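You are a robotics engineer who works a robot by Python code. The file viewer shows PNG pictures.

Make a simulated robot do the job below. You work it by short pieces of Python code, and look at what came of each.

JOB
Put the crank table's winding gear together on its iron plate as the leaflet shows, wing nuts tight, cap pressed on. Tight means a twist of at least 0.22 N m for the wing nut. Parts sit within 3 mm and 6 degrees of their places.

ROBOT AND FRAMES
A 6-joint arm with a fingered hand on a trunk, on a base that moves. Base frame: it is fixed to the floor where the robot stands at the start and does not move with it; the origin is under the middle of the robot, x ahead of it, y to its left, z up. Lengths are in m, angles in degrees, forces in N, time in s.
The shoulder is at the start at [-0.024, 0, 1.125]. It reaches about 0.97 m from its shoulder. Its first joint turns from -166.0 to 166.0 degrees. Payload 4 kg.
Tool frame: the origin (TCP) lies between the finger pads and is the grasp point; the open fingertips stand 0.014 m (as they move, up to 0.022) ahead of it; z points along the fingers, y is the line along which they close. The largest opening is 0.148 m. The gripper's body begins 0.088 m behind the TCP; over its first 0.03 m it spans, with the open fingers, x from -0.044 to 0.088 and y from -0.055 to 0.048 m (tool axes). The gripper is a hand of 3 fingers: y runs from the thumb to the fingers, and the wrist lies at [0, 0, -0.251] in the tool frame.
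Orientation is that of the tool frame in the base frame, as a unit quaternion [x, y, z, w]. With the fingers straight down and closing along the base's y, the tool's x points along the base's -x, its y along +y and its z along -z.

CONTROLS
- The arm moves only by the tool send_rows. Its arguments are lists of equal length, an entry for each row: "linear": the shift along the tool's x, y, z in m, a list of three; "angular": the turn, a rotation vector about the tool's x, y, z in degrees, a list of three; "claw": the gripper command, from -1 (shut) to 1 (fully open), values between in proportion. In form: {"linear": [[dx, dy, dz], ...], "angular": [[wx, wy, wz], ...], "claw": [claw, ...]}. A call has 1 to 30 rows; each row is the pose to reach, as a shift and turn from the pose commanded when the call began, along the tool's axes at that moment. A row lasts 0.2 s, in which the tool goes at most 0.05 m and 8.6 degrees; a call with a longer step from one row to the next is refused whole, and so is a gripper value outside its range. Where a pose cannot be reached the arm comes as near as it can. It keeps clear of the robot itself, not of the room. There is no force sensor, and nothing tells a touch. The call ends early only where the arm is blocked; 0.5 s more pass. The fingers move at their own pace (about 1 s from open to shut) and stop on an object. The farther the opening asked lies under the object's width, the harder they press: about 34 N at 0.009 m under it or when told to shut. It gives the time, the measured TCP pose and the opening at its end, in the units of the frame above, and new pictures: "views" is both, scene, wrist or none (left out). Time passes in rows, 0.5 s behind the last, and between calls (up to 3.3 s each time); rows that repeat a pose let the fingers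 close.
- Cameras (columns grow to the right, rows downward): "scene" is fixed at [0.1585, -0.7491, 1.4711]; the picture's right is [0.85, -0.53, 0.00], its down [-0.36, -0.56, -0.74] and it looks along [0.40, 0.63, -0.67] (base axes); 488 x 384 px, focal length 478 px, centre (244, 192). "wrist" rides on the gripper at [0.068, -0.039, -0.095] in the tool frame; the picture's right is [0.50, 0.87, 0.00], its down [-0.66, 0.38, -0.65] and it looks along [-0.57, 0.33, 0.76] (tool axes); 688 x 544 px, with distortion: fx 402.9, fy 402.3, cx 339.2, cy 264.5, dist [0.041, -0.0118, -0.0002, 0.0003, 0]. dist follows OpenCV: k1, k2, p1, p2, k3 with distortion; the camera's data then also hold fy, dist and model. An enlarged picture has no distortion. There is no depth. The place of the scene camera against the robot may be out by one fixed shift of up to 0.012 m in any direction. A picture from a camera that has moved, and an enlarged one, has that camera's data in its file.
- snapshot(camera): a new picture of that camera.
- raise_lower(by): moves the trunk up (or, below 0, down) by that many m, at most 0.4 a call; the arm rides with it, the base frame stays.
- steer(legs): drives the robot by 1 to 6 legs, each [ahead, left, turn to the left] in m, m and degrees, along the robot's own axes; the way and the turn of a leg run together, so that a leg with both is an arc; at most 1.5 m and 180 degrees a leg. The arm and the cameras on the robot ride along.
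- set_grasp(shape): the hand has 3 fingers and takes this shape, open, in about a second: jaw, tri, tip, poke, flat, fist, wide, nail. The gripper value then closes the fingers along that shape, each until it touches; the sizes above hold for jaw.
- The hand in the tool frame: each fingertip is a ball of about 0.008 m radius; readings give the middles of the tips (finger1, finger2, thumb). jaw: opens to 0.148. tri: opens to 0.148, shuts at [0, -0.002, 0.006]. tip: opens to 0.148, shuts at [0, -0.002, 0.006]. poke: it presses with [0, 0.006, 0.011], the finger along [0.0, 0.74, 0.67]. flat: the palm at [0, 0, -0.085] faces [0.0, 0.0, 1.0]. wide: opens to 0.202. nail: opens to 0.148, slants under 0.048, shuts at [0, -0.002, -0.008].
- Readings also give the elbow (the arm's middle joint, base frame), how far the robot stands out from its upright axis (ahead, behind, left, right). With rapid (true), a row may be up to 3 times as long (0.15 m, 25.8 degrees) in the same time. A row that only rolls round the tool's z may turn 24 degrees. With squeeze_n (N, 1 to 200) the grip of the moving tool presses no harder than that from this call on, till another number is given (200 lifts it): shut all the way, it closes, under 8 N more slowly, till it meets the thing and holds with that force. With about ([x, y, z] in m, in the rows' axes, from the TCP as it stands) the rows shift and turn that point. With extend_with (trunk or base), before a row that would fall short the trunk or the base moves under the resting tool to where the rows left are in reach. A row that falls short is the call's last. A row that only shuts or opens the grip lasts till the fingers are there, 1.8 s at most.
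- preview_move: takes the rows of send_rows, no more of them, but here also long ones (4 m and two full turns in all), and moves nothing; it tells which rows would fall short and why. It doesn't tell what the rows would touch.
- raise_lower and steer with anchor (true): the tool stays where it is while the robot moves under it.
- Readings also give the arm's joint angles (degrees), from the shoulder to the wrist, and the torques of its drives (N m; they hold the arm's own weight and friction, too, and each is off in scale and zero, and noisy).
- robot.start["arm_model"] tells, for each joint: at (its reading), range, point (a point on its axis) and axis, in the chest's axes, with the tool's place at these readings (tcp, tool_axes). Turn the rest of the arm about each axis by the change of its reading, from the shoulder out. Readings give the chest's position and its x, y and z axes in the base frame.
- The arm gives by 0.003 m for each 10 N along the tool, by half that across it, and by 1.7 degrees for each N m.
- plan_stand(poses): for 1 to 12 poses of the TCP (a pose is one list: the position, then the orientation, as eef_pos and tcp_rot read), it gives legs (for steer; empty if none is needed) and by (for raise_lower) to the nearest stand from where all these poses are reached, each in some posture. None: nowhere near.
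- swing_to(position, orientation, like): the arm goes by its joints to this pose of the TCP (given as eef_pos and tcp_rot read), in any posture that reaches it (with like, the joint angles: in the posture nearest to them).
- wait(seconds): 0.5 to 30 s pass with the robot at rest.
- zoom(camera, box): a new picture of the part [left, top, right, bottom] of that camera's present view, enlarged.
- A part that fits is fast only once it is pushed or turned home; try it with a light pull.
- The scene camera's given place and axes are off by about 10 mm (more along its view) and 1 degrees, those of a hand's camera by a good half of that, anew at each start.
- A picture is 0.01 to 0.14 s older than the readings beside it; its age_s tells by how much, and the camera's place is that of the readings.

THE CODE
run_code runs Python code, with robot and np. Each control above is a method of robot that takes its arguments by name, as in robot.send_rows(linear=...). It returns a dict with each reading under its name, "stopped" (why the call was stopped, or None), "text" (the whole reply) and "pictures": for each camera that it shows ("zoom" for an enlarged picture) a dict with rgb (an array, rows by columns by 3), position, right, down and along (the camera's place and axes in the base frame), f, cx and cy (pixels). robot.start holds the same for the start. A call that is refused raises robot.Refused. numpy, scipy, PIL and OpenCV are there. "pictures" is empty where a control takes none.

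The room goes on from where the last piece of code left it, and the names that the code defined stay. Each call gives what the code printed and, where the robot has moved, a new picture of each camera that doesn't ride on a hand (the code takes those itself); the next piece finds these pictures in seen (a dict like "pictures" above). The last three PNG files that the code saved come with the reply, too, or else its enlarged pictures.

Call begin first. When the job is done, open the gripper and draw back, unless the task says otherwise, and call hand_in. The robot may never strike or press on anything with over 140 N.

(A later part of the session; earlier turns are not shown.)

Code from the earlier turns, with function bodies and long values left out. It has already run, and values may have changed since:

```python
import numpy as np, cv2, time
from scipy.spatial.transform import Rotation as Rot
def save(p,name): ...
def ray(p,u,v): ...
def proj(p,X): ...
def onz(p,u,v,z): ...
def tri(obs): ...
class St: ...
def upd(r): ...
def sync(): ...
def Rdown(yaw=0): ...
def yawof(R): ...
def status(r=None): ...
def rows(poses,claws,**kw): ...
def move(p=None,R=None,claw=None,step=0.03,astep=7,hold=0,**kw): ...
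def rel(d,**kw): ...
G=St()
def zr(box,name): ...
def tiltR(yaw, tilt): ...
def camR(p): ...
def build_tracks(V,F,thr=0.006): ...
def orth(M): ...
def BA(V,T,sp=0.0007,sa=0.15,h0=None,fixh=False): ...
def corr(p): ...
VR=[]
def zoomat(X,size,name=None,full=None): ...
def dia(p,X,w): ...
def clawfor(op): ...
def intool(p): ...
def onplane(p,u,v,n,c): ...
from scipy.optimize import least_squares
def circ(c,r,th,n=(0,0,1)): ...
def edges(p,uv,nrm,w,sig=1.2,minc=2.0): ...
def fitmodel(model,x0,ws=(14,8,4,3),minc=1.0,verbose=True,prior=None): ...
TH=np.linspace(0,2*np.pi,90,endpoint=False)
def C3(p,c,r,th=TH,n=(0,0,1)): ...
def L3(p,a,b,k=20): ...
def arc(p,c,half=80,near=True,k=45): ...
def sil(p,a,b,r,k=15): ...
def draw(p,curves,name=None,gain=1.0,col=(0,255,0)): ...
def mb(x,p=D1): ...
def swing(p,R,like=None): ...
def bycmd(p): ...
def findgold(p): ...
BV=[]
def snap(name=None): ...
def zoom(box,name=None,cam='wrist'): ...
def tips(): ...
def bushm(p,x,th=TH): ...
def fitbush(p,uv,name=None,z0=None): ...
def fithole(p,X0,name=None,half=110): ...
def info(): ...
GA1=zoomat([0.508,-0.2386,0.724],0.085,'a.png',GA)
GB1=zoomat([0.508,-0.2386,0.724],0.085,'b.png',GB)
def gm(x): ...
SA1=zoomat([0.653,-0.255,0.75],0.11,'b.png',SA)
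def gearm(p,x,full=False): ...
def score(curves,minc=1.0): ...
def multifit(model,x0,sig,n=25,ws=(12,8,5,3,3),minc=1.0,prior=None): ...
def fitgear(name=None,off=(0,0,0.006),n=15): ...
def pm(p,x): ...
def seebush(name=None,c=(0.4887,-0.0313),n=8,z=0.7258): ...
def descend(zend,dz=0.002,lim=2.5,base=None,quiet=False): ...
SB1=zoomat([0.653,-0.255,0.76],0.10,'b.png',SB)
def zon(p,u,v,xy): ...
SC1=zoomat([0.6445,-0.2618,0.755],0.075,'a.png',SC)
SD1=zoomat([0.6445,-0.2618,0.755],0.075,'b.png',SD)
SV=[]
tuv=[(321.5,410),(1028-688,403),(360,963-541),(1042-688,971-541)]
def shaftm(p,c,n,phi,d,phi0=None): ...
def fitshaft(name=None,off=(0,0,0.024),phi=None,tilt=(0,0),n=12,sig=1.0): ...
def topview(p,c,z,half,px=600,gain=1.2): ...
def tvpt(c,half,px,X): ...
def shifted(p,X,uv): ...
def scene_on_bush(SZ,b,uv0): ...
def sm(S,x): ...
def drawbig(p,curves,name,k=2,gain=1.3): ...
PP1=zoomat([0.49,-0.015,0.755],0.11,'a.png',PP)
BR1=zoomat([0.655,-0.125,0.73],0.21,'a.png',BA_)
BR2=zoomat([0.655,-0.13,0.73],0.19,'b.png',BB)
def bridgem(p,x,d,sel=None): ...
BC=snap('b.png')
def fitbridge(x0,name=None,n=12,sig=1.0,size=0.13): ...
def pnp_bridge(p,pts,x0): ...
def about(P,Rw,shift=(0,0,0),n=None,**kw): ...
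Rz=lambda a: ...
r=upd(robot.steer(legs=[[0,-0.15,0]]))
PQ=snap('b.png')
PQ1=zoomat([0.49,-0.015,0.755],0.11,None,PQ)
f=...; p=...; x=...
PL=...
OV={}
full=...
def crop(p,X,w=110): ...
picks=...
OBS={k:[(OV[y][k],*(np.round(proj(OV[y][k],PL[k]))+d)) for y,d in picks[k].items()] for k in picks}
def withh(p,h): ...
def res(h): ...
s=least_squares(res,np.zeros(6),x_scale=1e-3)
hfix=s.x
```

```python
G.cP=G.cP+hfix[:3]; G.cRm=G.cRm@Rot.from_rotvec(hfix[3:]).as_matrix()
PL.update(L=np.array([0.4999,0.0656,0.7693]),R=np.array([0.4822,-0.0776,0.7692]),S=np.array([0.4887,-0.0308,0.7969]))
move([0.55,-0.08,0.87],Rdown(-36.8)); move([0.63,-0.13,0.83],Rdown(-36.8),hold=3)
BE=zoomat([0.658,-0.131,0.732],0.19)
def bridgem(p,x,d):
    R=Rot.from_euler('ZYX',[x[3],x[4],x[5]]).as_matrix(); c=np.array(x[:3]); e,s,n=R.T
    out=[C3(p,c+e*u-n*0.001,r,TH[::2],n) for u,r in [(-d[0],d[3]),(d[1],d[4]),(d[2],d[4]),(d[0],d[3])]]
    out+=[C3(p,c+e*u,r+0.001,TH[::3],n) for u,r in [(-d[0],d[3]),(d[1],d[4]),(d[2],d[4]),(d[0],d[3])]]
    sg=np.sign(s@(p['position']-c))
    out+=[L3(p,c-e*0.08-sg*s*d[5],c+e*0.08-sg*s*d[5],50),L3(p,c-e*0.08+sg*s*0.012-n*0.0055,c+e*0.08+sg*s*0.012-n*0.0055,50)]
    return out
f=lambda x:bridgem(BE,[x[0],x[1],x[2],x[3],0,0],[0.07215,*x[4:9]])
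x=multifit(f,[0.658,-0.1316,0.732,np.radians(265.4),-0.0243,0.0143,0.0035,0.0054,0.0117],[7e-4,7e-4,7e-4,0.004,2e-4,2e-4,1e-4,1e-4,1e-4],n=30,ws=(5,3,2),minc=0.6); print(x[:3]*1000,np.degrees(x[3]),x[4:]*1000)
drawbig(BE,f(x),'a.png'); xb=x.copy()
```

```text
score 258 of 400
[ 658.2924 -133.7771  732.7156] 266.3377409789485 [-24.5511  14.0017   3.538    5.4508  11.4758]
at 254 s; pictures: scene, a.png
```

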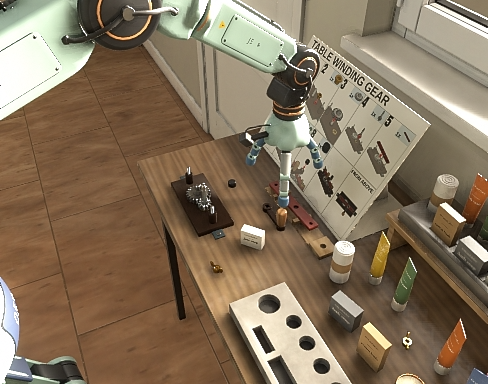

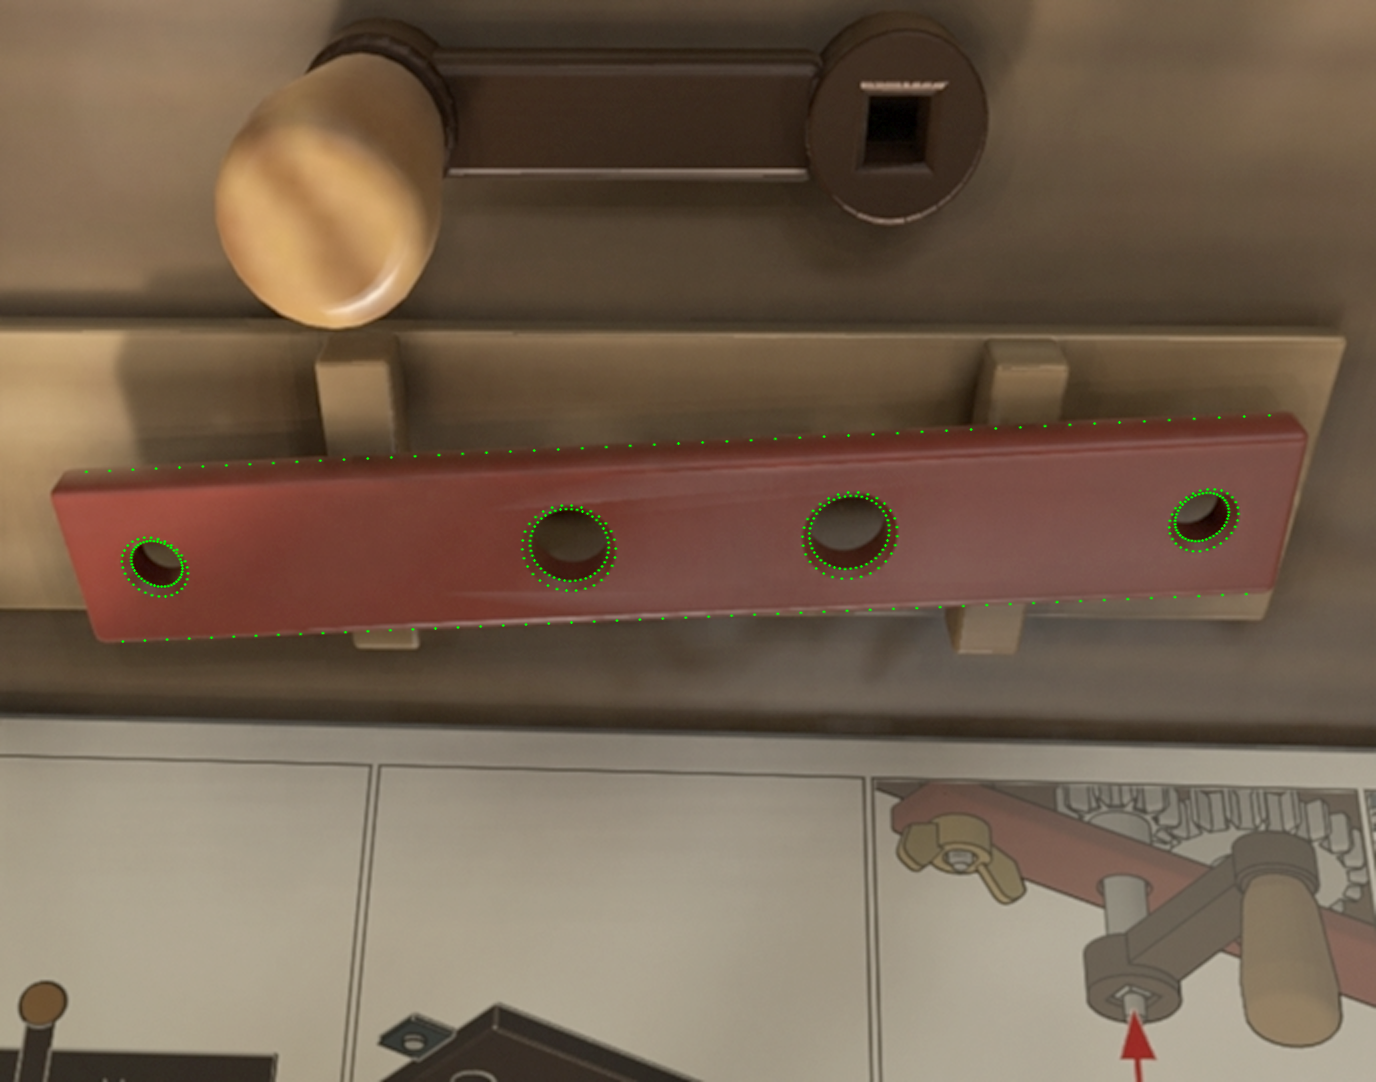

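```python
DB=np.r_[0.07215,xb[4:9]]
e1=np.array([np.cos(np.radians(-3.7)),np.sin(np.radians(-3.7)),0])
gp=np.array([xb[0],xb[1],0])+e1*0.0062
move([gp[0],gp[1],0.80],Rdown(-93.7),claw=clawfor(0.052),hold=2)
move([gp[0],gp[1],0.755],step=0.01,hold=2); info()
y,p=fitbridge([*xb[:4],0,0],None,n=8)
gp=np.array([y[0],y[1],0])+e1*0.0062
move([gp[0],gp[1],0.745],step=0.005); descend(0.7352,0.005,1.8)
for op in (0.040,0.035,0.030):
    move(claw=clawfor(op),hold=3,squeeze_n=200); print(op,G.last['opening'],G.last['fingertips'])
    y,p=fitbridge(y,'a.png',n=8)
```

```text
cmd z 0.7550 dev [-0.3  0.1 -0.5] dyaw -0.03 tq [1.05, -29.13, 0.1, -5.8, 0.11, -0.04, -0.13] tip r [34.9 33.8 34.1] z [5.9 6.  5.2]
  score 232 of 400
bridge [ 657.3245 -133.347   733.3426] ypr [266.4326   0.3626  -0.8517] rel [ -7.155    0.8302 -21.6574]
cmd z 0.7400 dev [-0.   0.   0.1] dyaw -0.03 tq [0.81, -29.71, 0.05, -6.07, 0.09, -0.07, -0.11] tip r [34.9 33.8 34.1] z [5.9 6.  5.2]
cmd z 0.7352 dev [-0.4 -0.6  0.1] dyaw -0.03 tq [0.78, -29.23, 0.15, -6.36, 0.13, -0.06, -0.12] tip r [34.9 33.8 34.1] z [5.9 6.  5.2]
0.04 0.0405 [[0.0242, 0.0132, 0.0062], [-0.0242, 0.0143, 0.0066], [0.0009, -0.0272, 0.005]]
  score 232 of 400
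bridge [ 657.1939 -133.2989  732.975 ] ypr [266.4096   0.3203  -0.6686] rel [-6.3177  0.4481 -2.225 ]
0.035 0.0354 [[0.0211, 0.0114, 0.0058], [-0.0201, 0.0116, 0.0051], [-0.0004, -0.0251, 0.0059]]
  score 237 of 400
bridge [ 656.8352 -133.2221  732.6853] ypr [266.4664   0.3545  -0.7109] rel [-6.6764  0.525  -2.5147]
0.03 0.031 [[0.0152, 0.0112, 0.0037], [-0.0153, 0.0121, 0.0037], [-0.0004, -0.0251, 0.0059]]
  score 234 of 400
bridge [ 656.8497 -133.1996  732.5539] ypr [266.5544   0.368   -0.8655] rel [-6.6619  0.5475 -2.6461]
at 265 s; pictures: scene, a.png
```

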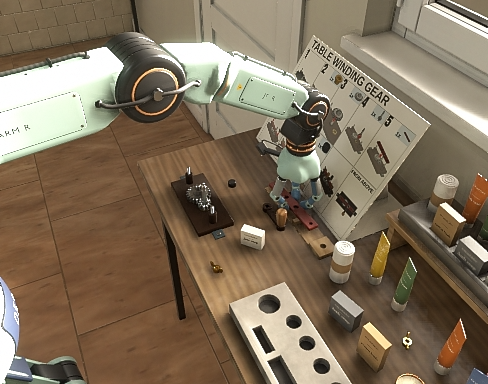

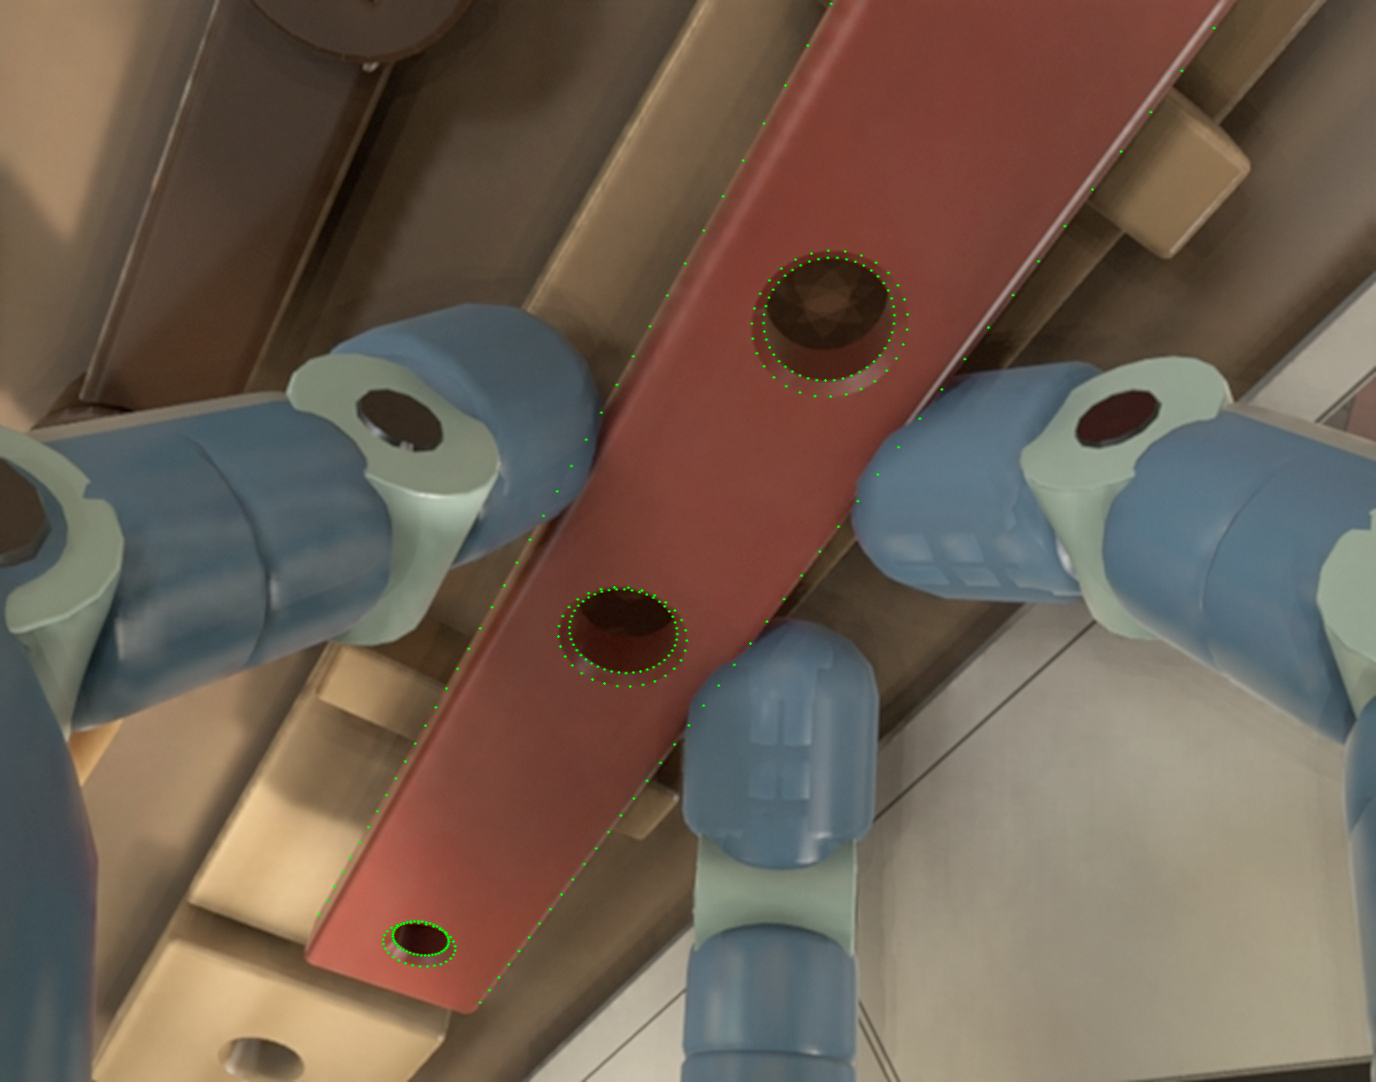

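```python
rel([0,0,0.004],step=0.002,hold=1); info(); print(G.last['fingertips'])
y0=y.copy(); y0[2]+=0.004; y,p=fitbridge(y0,'a.png',n=14,sig=1.5)
upd(robot.wait(seconds=4)); print(G.last['fingertips']); y,p=fitbridge(y,'b.png',n=8)
```

```text
cmd z 0.7392 dev [ 0.9 -1.2  0.1] dyaw -0.03 tq [0.83, -30.55, -0.05, -6.07, 0.12, 0.05, -0.12] tip r [18.9 18.3 25.2] z [3.7 4.1 6.6]
[[0.0152, 0.0112, 0.0037], [-0.0141, 0.0117, 0.0041], [0.0001, -0.0252, 0.0066]]
  score 223 of 400
bridge [ 656.963  -133.3449  733.5612] ypr [266.4502   0.2864  -1.664 ] rel [-6.5486  0.4022 -5.6388]
[[0.0182, 0.0119, 0.0045], [-0.0181, 0.0117, 0.0062], [0.0001, -0.0252, 0.0066]]
  score 231 of 400
bridge [ 657.1203 -133.4045  733.3266] ypr [266.3847   0.2389  -0.1082] rel [-6.3913  0.3426 -5.8734]
at 270 s; pictures: scene, a.png, b.png
```

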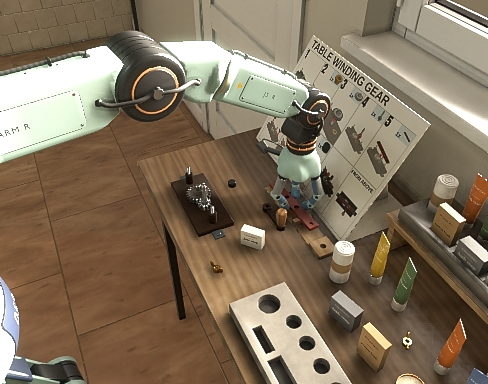

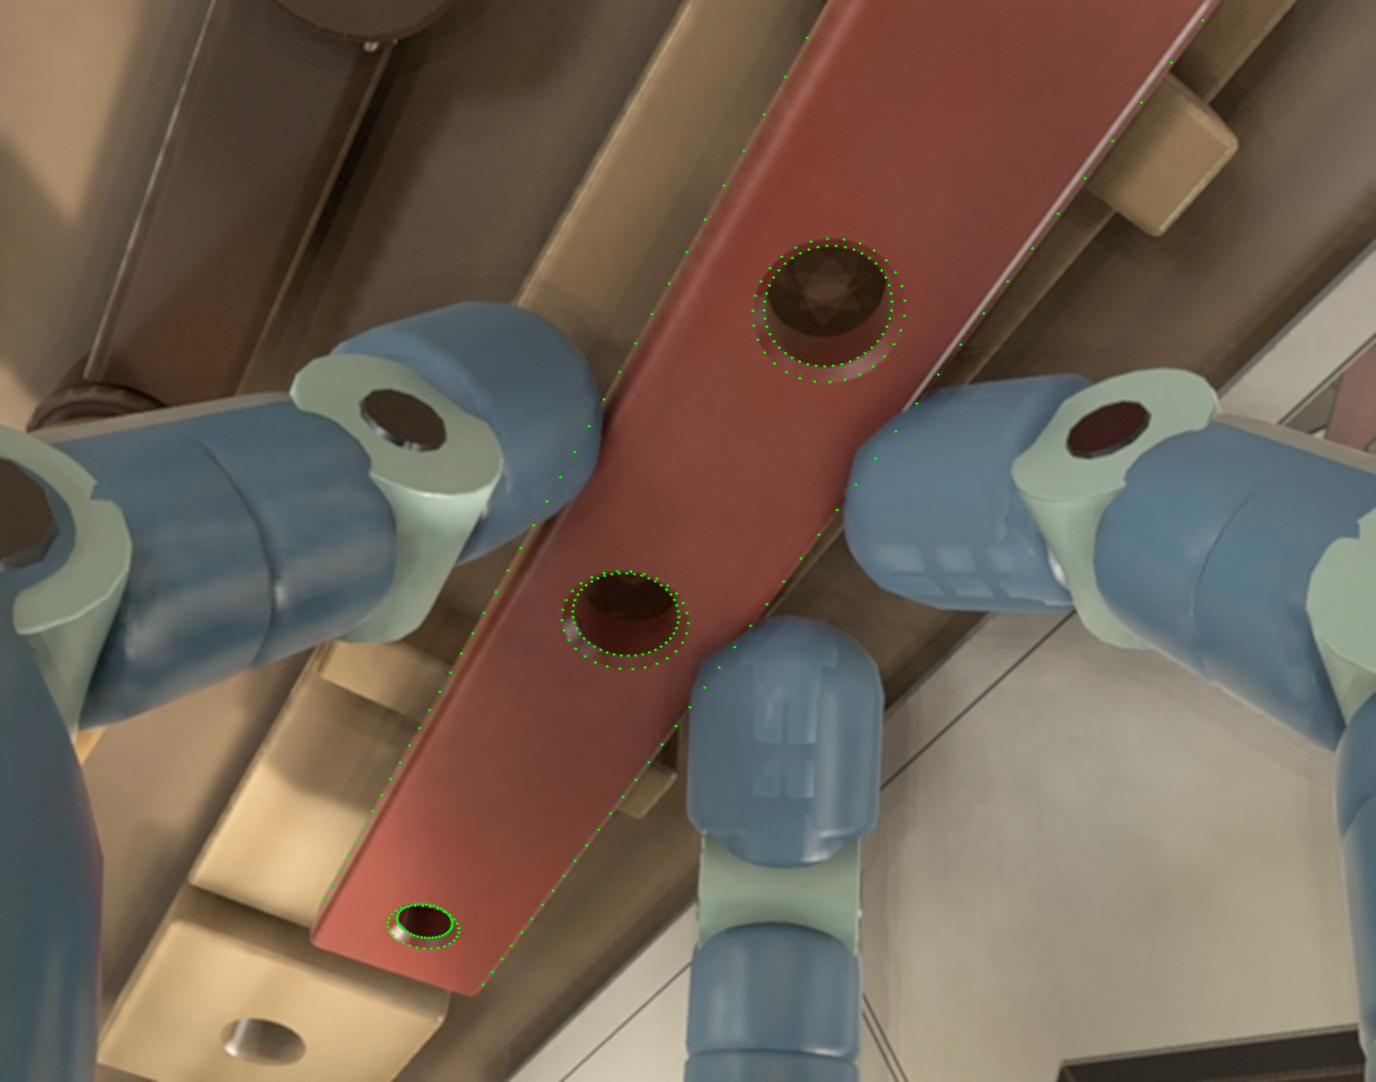

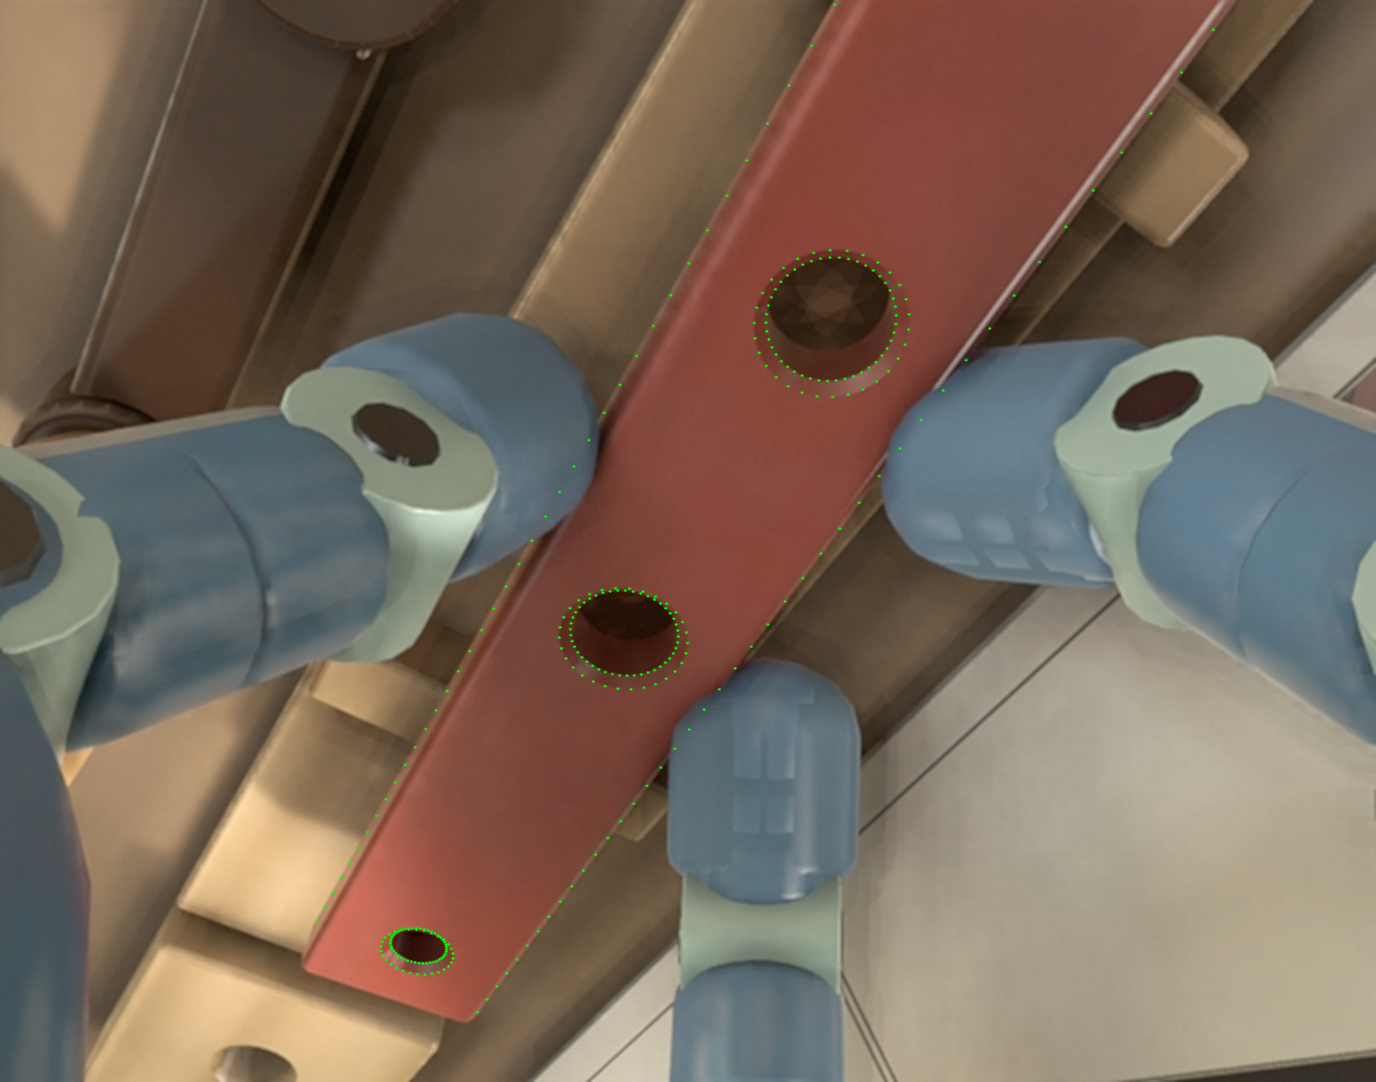

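```python
move(claw=clawfor(0.046),hold=3)
ax=np.array([-e1[1],e1[0],0])   # along the bridge
Rt=Rot.from_rotvec(ax*np.radians(4))*Rdown(-93.6)
print('pair side z',Rt.apply([0,0.012,0.004]),'thumb',Rt.apply([0,-0.025,0.006]))
gp=np.array([y[0],y[1],0])+e1*0.0065
move([gp[0],gp[1],0.7335],Rt,step=0.003,astep=2,hold=2); info()
y,p=fitbridge(y,None,n=6)
for op in (0.030,0.024,0.019):
    move(claw=clawfor(op),hold=5); t=np.array(G.last['fingertips']); print(op,G.last['opening'],t*1000,'gap',(t[:2,1].mean()-t[2,1])*1000,'z',(G.cp+G.cR.apply(t))[:,2]*1000)
    y,p=fitbridge(y,'a.png',n=10,sig=1.5)
```

```text
pair side z [ 0.0117 -0.0007 -0.0048] thumb [-0.0253  0.0016 -0.0042]
cmd z 0.7335 dev [-1.  -1.1  0.4] dyaw -0.05 tq [0.95, -30.21, 0.22, -6.12, 0.11, 0.04, -0.12] tip r [31.2 31.1 32.5] z [6.5 6.4 5.8]
  score 244 of 400
bridge [ 657.6987 -133.4585  733.0784] ypr [266.5281   0.5281  -0.6758] rel [-5.908   0.3654 -0.4216]
0.03 0.0319 [[ 11.2  11.3   3. ]
 [-13.   11.    3.3]
 [  0.6 -24.8   6.4]] gap 35.949999999999996 z [729.7204 729.4391 728.8456]
  score 235 of 400
bridge [ 656.2696 -133.5265  733.1111] ypr [266.3369   0.4828  -0.8186] rel [-7.3371  0.2974 -0.3889]
0.024 0.0271 [[  5.9  10.2   0.5]
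 [ -7.5   9.7   0.9]
 [ -0.1 -24.    6.1]] gap 33.95 z [732.2904 731.9246 729.089 ]
  score 230 of 400
bridge [ 656.2458 -133.8044  733.1026] ypr [266.1977   0.2688   0.1347] rel [-7.3609  0.0196 -0.3974]
0.019 0.027 [[  6.1   9.   -0.1]
 [ -6.   10.1  -0.2]
 [ -0.1 -23.4   6.4]] gap 32.95 z [732.9727 732.9942 728.7479]
  score 232 of 400
bridge [ 656.1798 -133.8373  733.5341] ypr [266.1046   0.2465   2.2188] rel [-7.4269 -0.0134  0.0341]
at 278 s; pictures: scene, a.png
```

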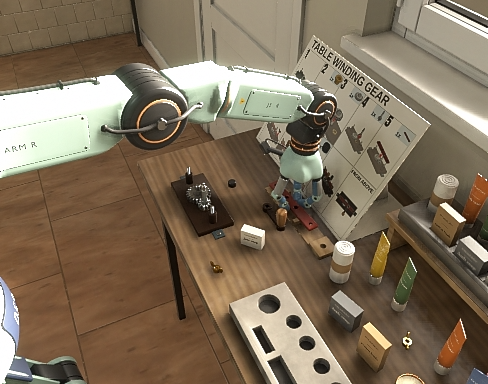

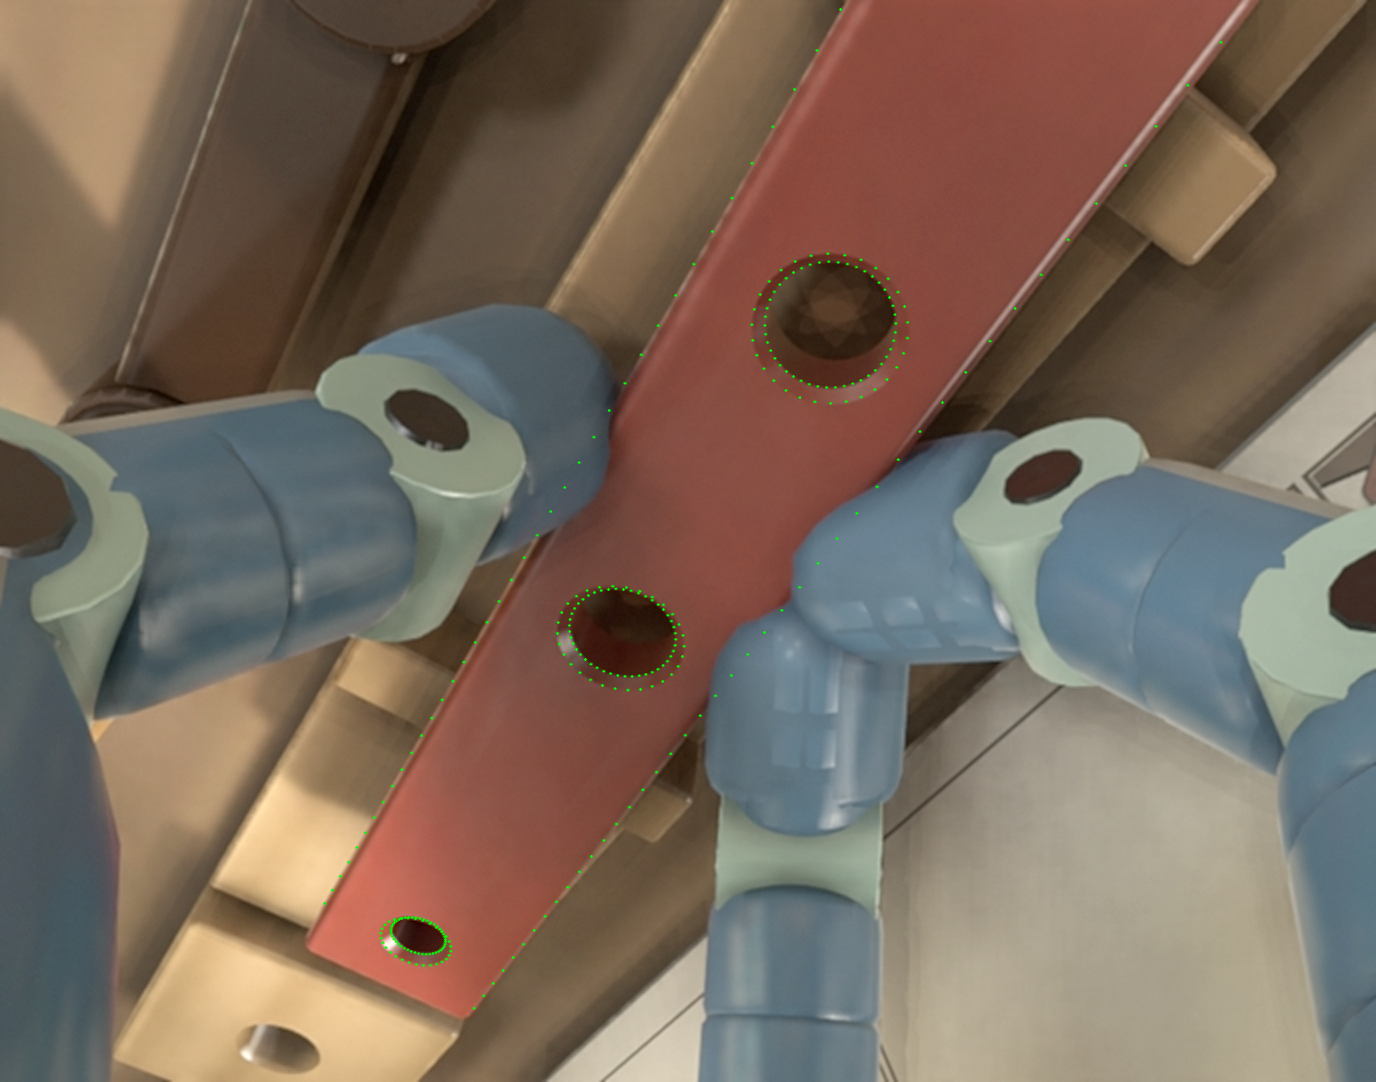

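```python
def tipsw():
    t=np.array(G.last['fingertips']); w=G.cp+G.cR.apply(t); print('open',G.last['opening'],(t*1000).round(1).tolist(),'gap %.1f'%((t[:2,1].mean()-t[2,1])*1000),'z',(w[:,2]*1000).round(1)); return w
move(claw=clawfor(0.027),hold=3); w=tipsw()
about(w[2],Rot.from_rotvec(ax*np.radians(6.5)),n=4); w=tipsw(); info()
y,p=fitbridge([*y[:4],0,0],None,n=8)
move(claw=clawfor(0.019),hold=5); w=tipsw(); info()
y,p=fitbridge(y,'a.png',n=10,sig=1.5)
```

```text
open 0.0275 [[6.0, 11.0, 2.2], [-7.3, 10.7, 0.9], [0.4, -25.3, 5.6]] gap 36.1 z [730.5 731.9 729.7]
open 0.0275 [[5.7, 11.3, 1.3], [-8.0, 11.7, 2.2], [0.4, -25.3, 5.6]] gap 36.8 z [727.2 726.3 729.7]
cmd z 0.7306 dev [-3.6 -0.4  1.1] dyaw -0.07 tq [0.97, -32.09, 0.13, -7.25, 0.07, 0.2, -0.14] tip r [12.7 14.2 25.3] z [1.3 2.2 5.6]
  score 232 of 400
bridge [ 656.8928 -133.8744  733.4853] ypr [265.9164   0.635   -4.8876] rel [-6.9812 -0.0332  2.9112]
open 0.0258 [[3.9, 7.6, 0.1], [-6.2, 7.2, 1.4], [0.4, -25.3, 5.6]] gap 32.7 z [729.1 727.9 729.7]
cmd z 0.7306 dev [-3.7 -0.2  1. ] dyaw -0.14 tq [0.82, -31.2, -0.1, -7.29, 0.1, 0.23, -0.09] tip r [ 8.5  9.5 25.3] z [0.1 1.4 5.6]
  score 230 of 400
bridge [ 655.1805 -133.908   733.976 ] ypr [265.3385   2.0105  -3.2961] rel [-8.6935 -0.0668  3.4019]
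at 283 s; pictures: scene, a.png
```

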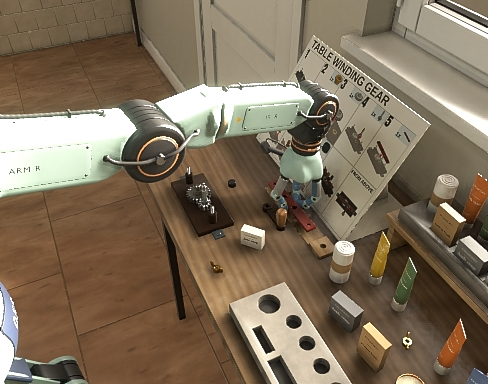

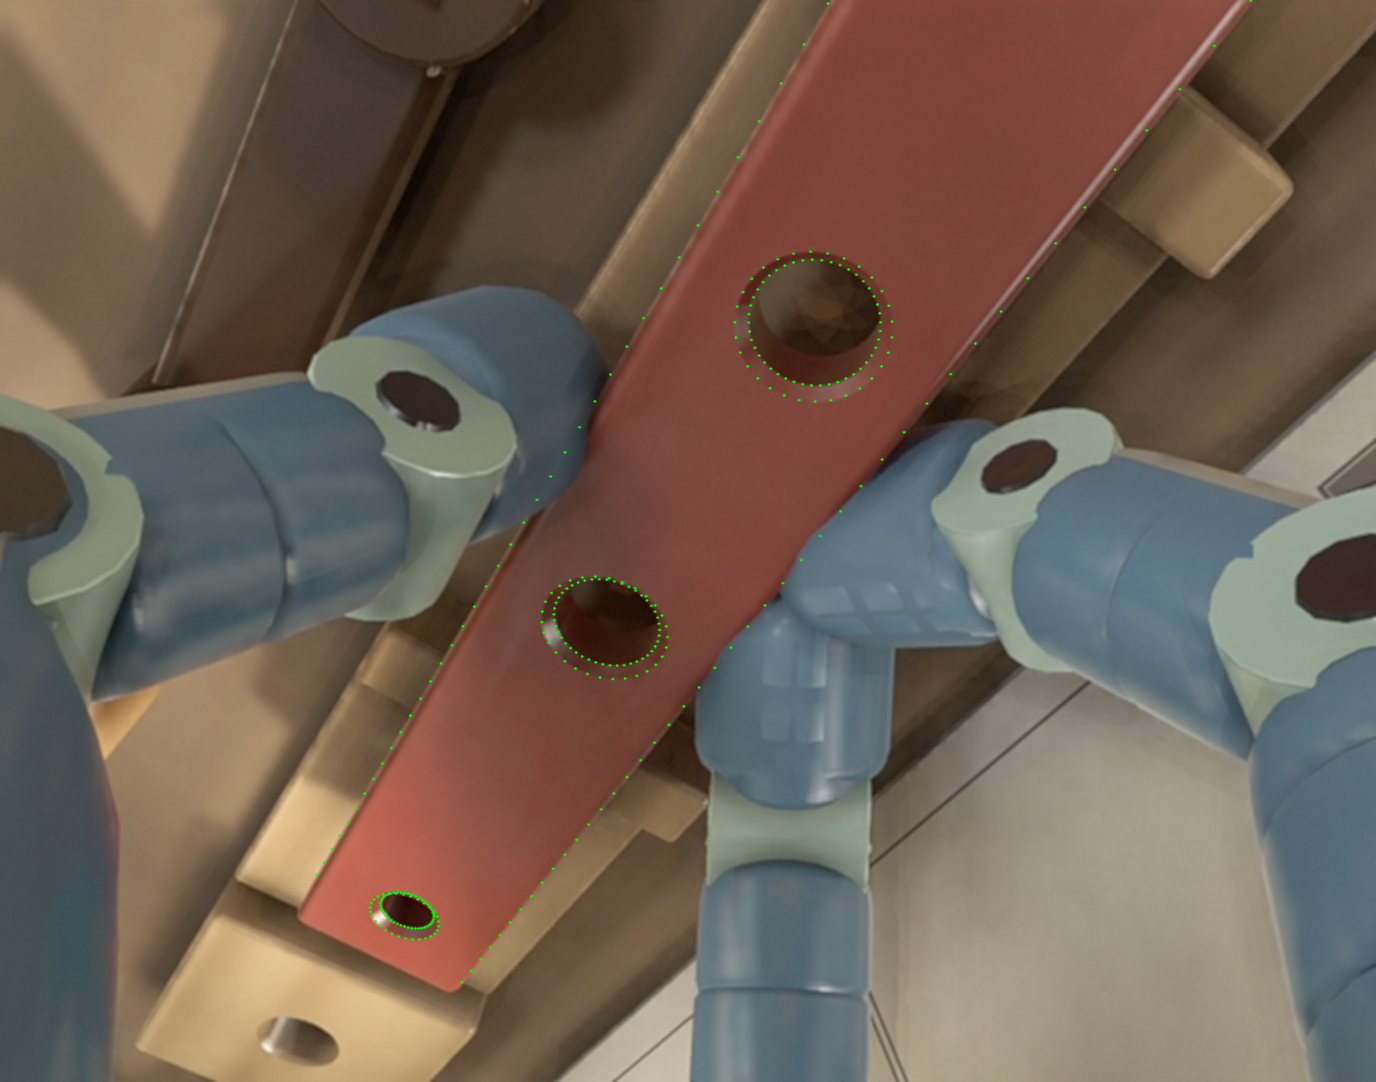

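```python
print(G.last['joint angles'])
def carry(y,p0,R0):
    # bridge pose y seen at tool pose (p0,R0) -> predicted at the present commanded pose
    D=G.cR*R0.inv(); return np.r_[G.cp+D.apply(y[:3]-p0),(D*Rot.from_euler('ZYX',y[3:])).as_euler('ZYX')]
def track(name=None,n=8,sig=1.0):
    y,p=fitbridge(carry(*G.hold),name,n=n,sig=sig); G.hold=(y,G.cp.copy(),G.cR)
    print('   in tool',G.cR.inv().apply(y[:3]-G.cp)*1000,(G.cR.inv()*Rot.from_euler('ZYX',y[3:])).as_euler('ZYX',degrees=True)); return y
G.hold=(y,G.cp.copy(),G.cR); y=track()
r=rel([-0.004,0,0.005],step=0.002,hold=1); info(); tipsw(); print(r['text'][-400:]); y=track('a.png',n=14,sig=1.5)
upd(robot.wait(seconds=5)); tipsw(); y=track()
```

```text
[-1.3, 89.1, 0.0, 7.9, 0.5, 80.4, 4.8]
  score 231 of 400
bridge [ 655.1811 -133.9432  733.8693] ypr [-94.6555   1.9681  -3.1973] rel [-8.6929 -0.102   3.2952]
   in tool [-0.6468 -9.1247 -1.6603] [-179.3193   -2.1093 -172.6916]
cmd z 0.7356 dev [-3.2 -0.8  2.3] dyaw -0.14 tq [0.96, -30.94, -0.07, -7.44, 0.13, 0.24, -0.14] tip r [ 8.5  9.5 25.3] z [0.1 1.4 5.6]
open 0.0258 [[3.9, 7.6, 0.1], [-6.2, 7.2, 1.4], [0.4, -25.3, 5.6]] gap 32.7 z [734.1 732.9 734.7]
torques: [0.96, -30.94, -0.07, -7.44, 0.13, 0.24, -0.14]
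elbow: [0.3489, -0.1433, 1.0932]
joints allow a turn about the tool's z of: [160.0, -170.0]
trunk travel left (down, up): [-0.269, 0.048]
robot x, y, heading: [-0.0031, -0.1509, -0.1]
stands out: [0.723, 0.281, 0.357, 0.26]
chest position: [-0.0555, -0.1516, 1.1242]
chest axes: [[0.9905, 0.0, -0.1377], [0.0, 1.0, 0.0], [0.1377, 0.0, 0.9905]]
  score 223 of 400
bridge [ 651.2239 -134.2439  738.3781] ypr [-94.7275   2.2276  -1.6544] rel [-8.6501 -0.4027  2.804 ]
   in tool [-0.9444 -8.9746 -1.1887] [-179.2959   -2.3776 -171.147 ]
open 0.0258 [[3.9, 7.6, 0.1], [-6.2, 7.2, 1.4], [0.4, -25.3, 5.6]] gap 32.7 z [734.1 732.9 734.7]
  score 228 of 400
bridge [ 651.2056 -134.0404  738.6345] ypr [-94.6555   2.1466  -1.6563] rel [-8.6684 -0.1992  3.0604]
   in tool [-0.7424 -9.0519 -1.4351] [-179.3518   -2.2848 -171.1493]
at 289 s; pictures: scene, a.png
```

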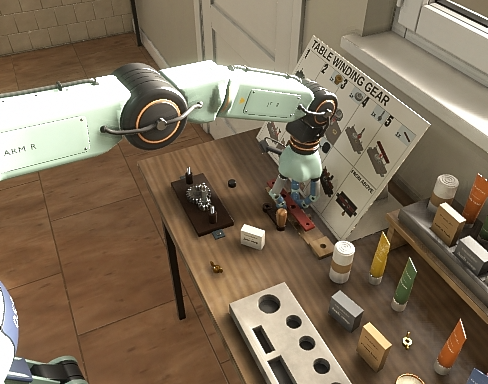

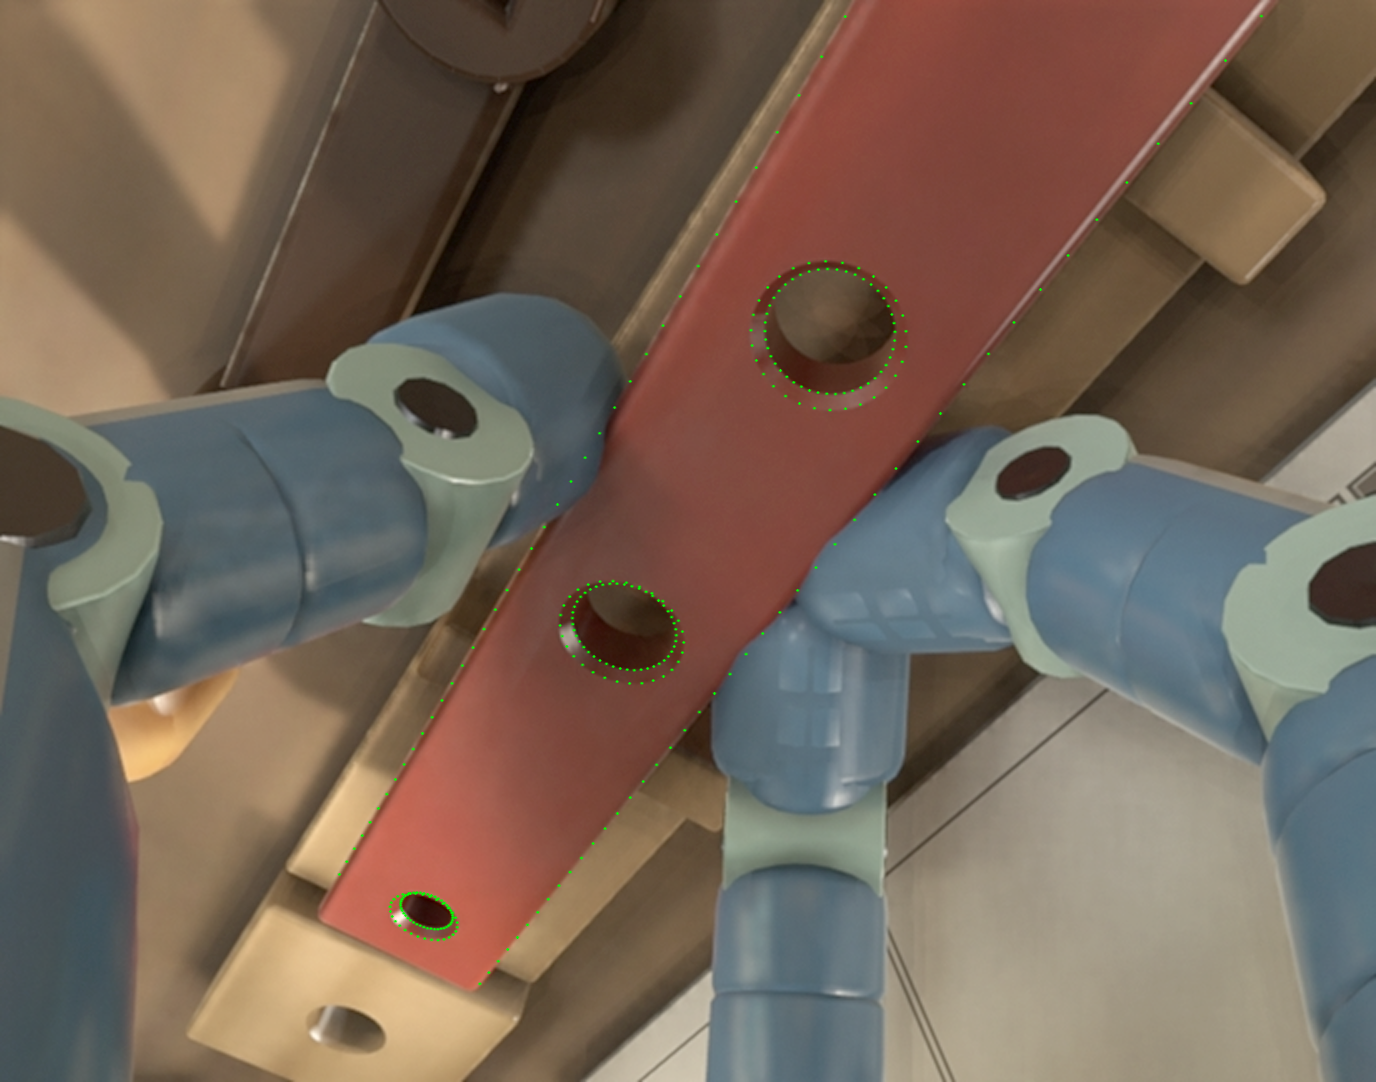

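```python
devs=[]
def logdev(): devs.append(np.r_[G.p-G.cp,(G.R*G.cR.inv()).as_rotvec()])
rel([-0.003,0,0.02],step=0.005,hold=1); logdev(); y=track()
rel([-0.002,0,0.03],step=0.008,hold=1); logdev(); y=track()
rel([-0.015,0,0.04],step=0.01,hold=1); logdev()
rel([-0.09,0.04,0.02],step=0.012,hold=1); logdev(); tipsw(); y=track()
print(np.array(devs)[:,:3]*1000,np.degrees(np.array(devs)[:,3:]))
tgt=G.cp+np.mean(devs,0)[:3]; p_old,R_old=G.cp.copy(),G.cR
yh,p0,R0=G.hold
swing(tgt+[-0.004,0,0],G.cR,like=G.last['joint angles']); status(); tipsw(); y=track()
```

```text
score 237 of 400
bridge [ 648.2131 -133.9528  758.8306] ypr [-94.5986   2.2632  -2.6632] rel [-8.6609 -0.1116  3.2566]
   in tool [-0.6544 -9.0857 -1.6283] [-179.4291   -2.3891 -172.1553]
  score 223 of 400
bridge [ 646.2026 -133.9186  788.8938] ypr [-94.5661   2.3429  -2.6747] rel [-8.6714 -0.0774  3.3197]
   in tool [-0.6209 -9.1096 -1.6881] [-179.4756   -2.4615 -172.1661]
open 0.0258 [[3.9, 7.6, 0.1], [-6.2, 7.2, 1.4], [0.4, -25.3, 5.6]] gap 32.7 z [844.1 842.9 844.7]
  score 230 of 400
bridge [541.106  -93.8891 848.7316] ypr [-94.3694   2.1005  -1.4028] rel [-8.7681 -0.0479  3.1575]
   in tool [-0.5976 -9.1767 -1.5107] [-179.6248   -2.1873 -170.8958]
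[[ -2.574   -0.5588   1.6259]
 [ -8.374    1.4412   3.3259]
 [-12.174    0.4412   0.3259]
 [-11.274    0.2412  -7.4741]] [[-0.1981 -5.1406 -0.1446]
 [-0.12   -5.224  -0.1523]
 [-0.12   -5.224  -0.1523]
 [-0.12   -5.224  -0.1523]]
t 296.4 p [ 0.5368 -0.0939  0.8444] yaw -93.7 z-axis [-0.18   0.012 -0.984] open 0.0258 stop None q [-5.2, 48.0, 0.0, 77.0, 1.0, 57.4, 8.3]
open 0.0258 [[3.9, 7.6, 0.1], [-6.2, 7.2, 1.4], [0.4, -25.3, 5.6]] gap 32.7 z [843.5 842.3 844.1]
  score 237 of 400
bridge [528.5198 -93.4967 848.2126] ypr [-94.4179   2.1749  -2.0992] rel [-8.7552 -0.0467  3.1876]
   in tool [-0.5956 -9.1696 -1.5426] [-179.5907   -2.2693 -171.5916]
at 296 s; pictures: scene, 522_zoom.png, 526_zoom.png, 529_zoom.png
```

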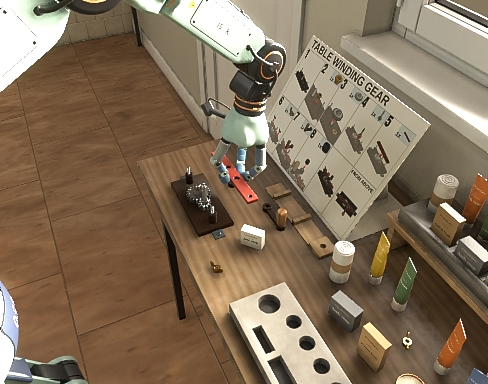

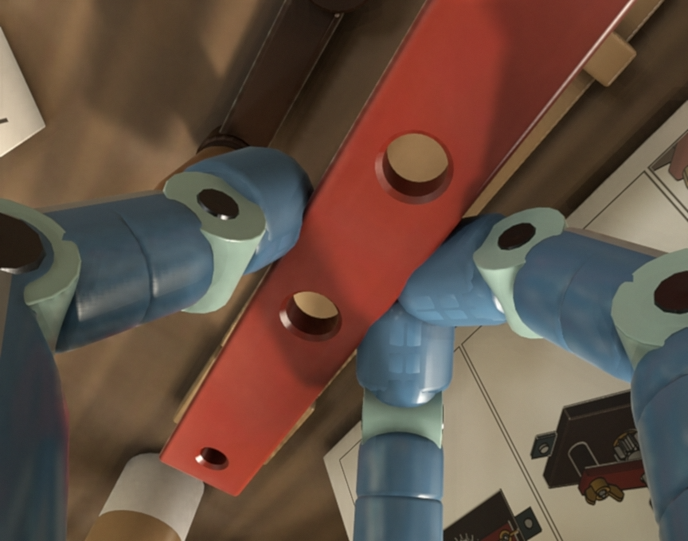

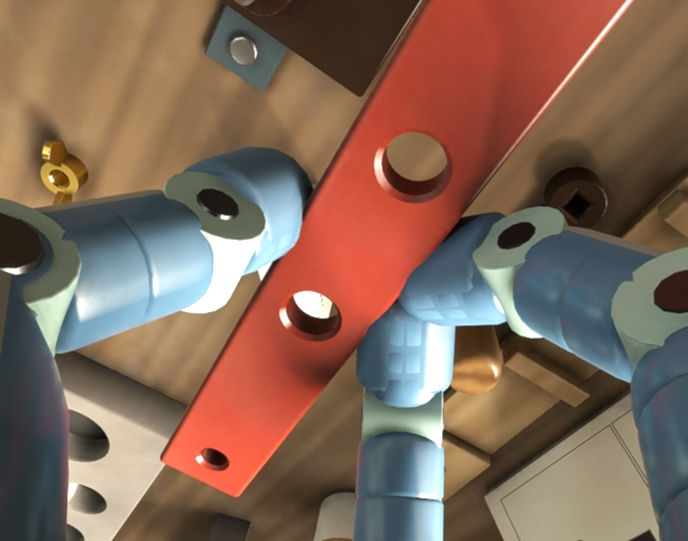

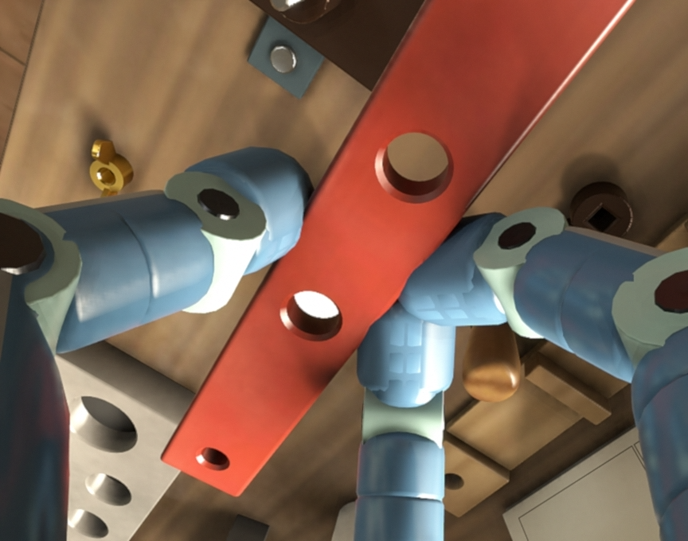

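```python
_rows=rows
def rows(poses,claws,**kw):
    r=_rows(poses,claws,**kw)
    da=np.degrees((G.R*G.cR.inv()).magnitude())
    if 'short' in r['text'] or da>1.2: print('WARNING short/dev %.1f deg'%da,[l for l in r['text'].split('\n') if 'short' in l])
    return r
def toolfor(yt):
    y,p0,R0=G.hold
    Rb=Rot.from_euler('ZYX',y[3:]); Rt=Rot.from_euler('ZYX',yt[3:]); D=Rt*Rb.inv()
    return np.array(yt[:3])+D.apply(p0-y[:3]),D*R0
mid=(PL['L']+PL['R'])/2; yawP=np.arctan2(*(PL['L']-PL['R'])[1::-1]); print(mid,np.degrees(yawP))
move(*toolfor([0.51,-0.05,0.85,np.radians(-94.4),0,0]),step=0.008,astep=1.5)
for a in (-50,-5,40):
    move(*toolfor([0.505,-0.04,0.85,np.radians(a),0,0]),step=0.008,astep=4)
y=track()
move(*toolfor([mid[0],mid[1],0.84,yawP,0,0]),step=0.008,astep=4,hold=2); status(); tipsw(); y=track('a.png'); snap('b.png');
```

```text
[ 0.491  -0.006   0.7692] 82.9537880776557
  score 212 of 400
bridge [505.1669 -39.8644 849.6663] ypr [39.9146 -0.1267 -0.745 ] rel [ 6.3067 -6.249   2.5572]
   in tool [-0.7976 -9.1257 -1.2037] [-179.4876   -2.1564 -172.3407]
t 308.8 p [ 0.4822 -0.0045  0.8377] yaw 83.6 z-axis [ 0.14  0.02 -0.99] open 0.0258 stop None q [-16.7, 36.1, 0.0, 105.8, -9.3, 22.8, -148.8]
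open 0.0258 [[3.9, 7.6, 0.1], [-6.2, 7.2, 1.4], [0.4, -25.3, 5.6]] gap 32.7 z [836.3 835.4 835.4]
  score 217 of 400
bridge [491.0445  -6.1058 840.1731] ypr [82.8823  0.1633  0.6167] rel [ 8.9018 -0.3672  2.6133]
   in tool [-0.6982 -9.1553 -1.3782] [-179.4385   -2.3278 -171.7258]
at 309 s; pictures: scene, a.png, b.png
```

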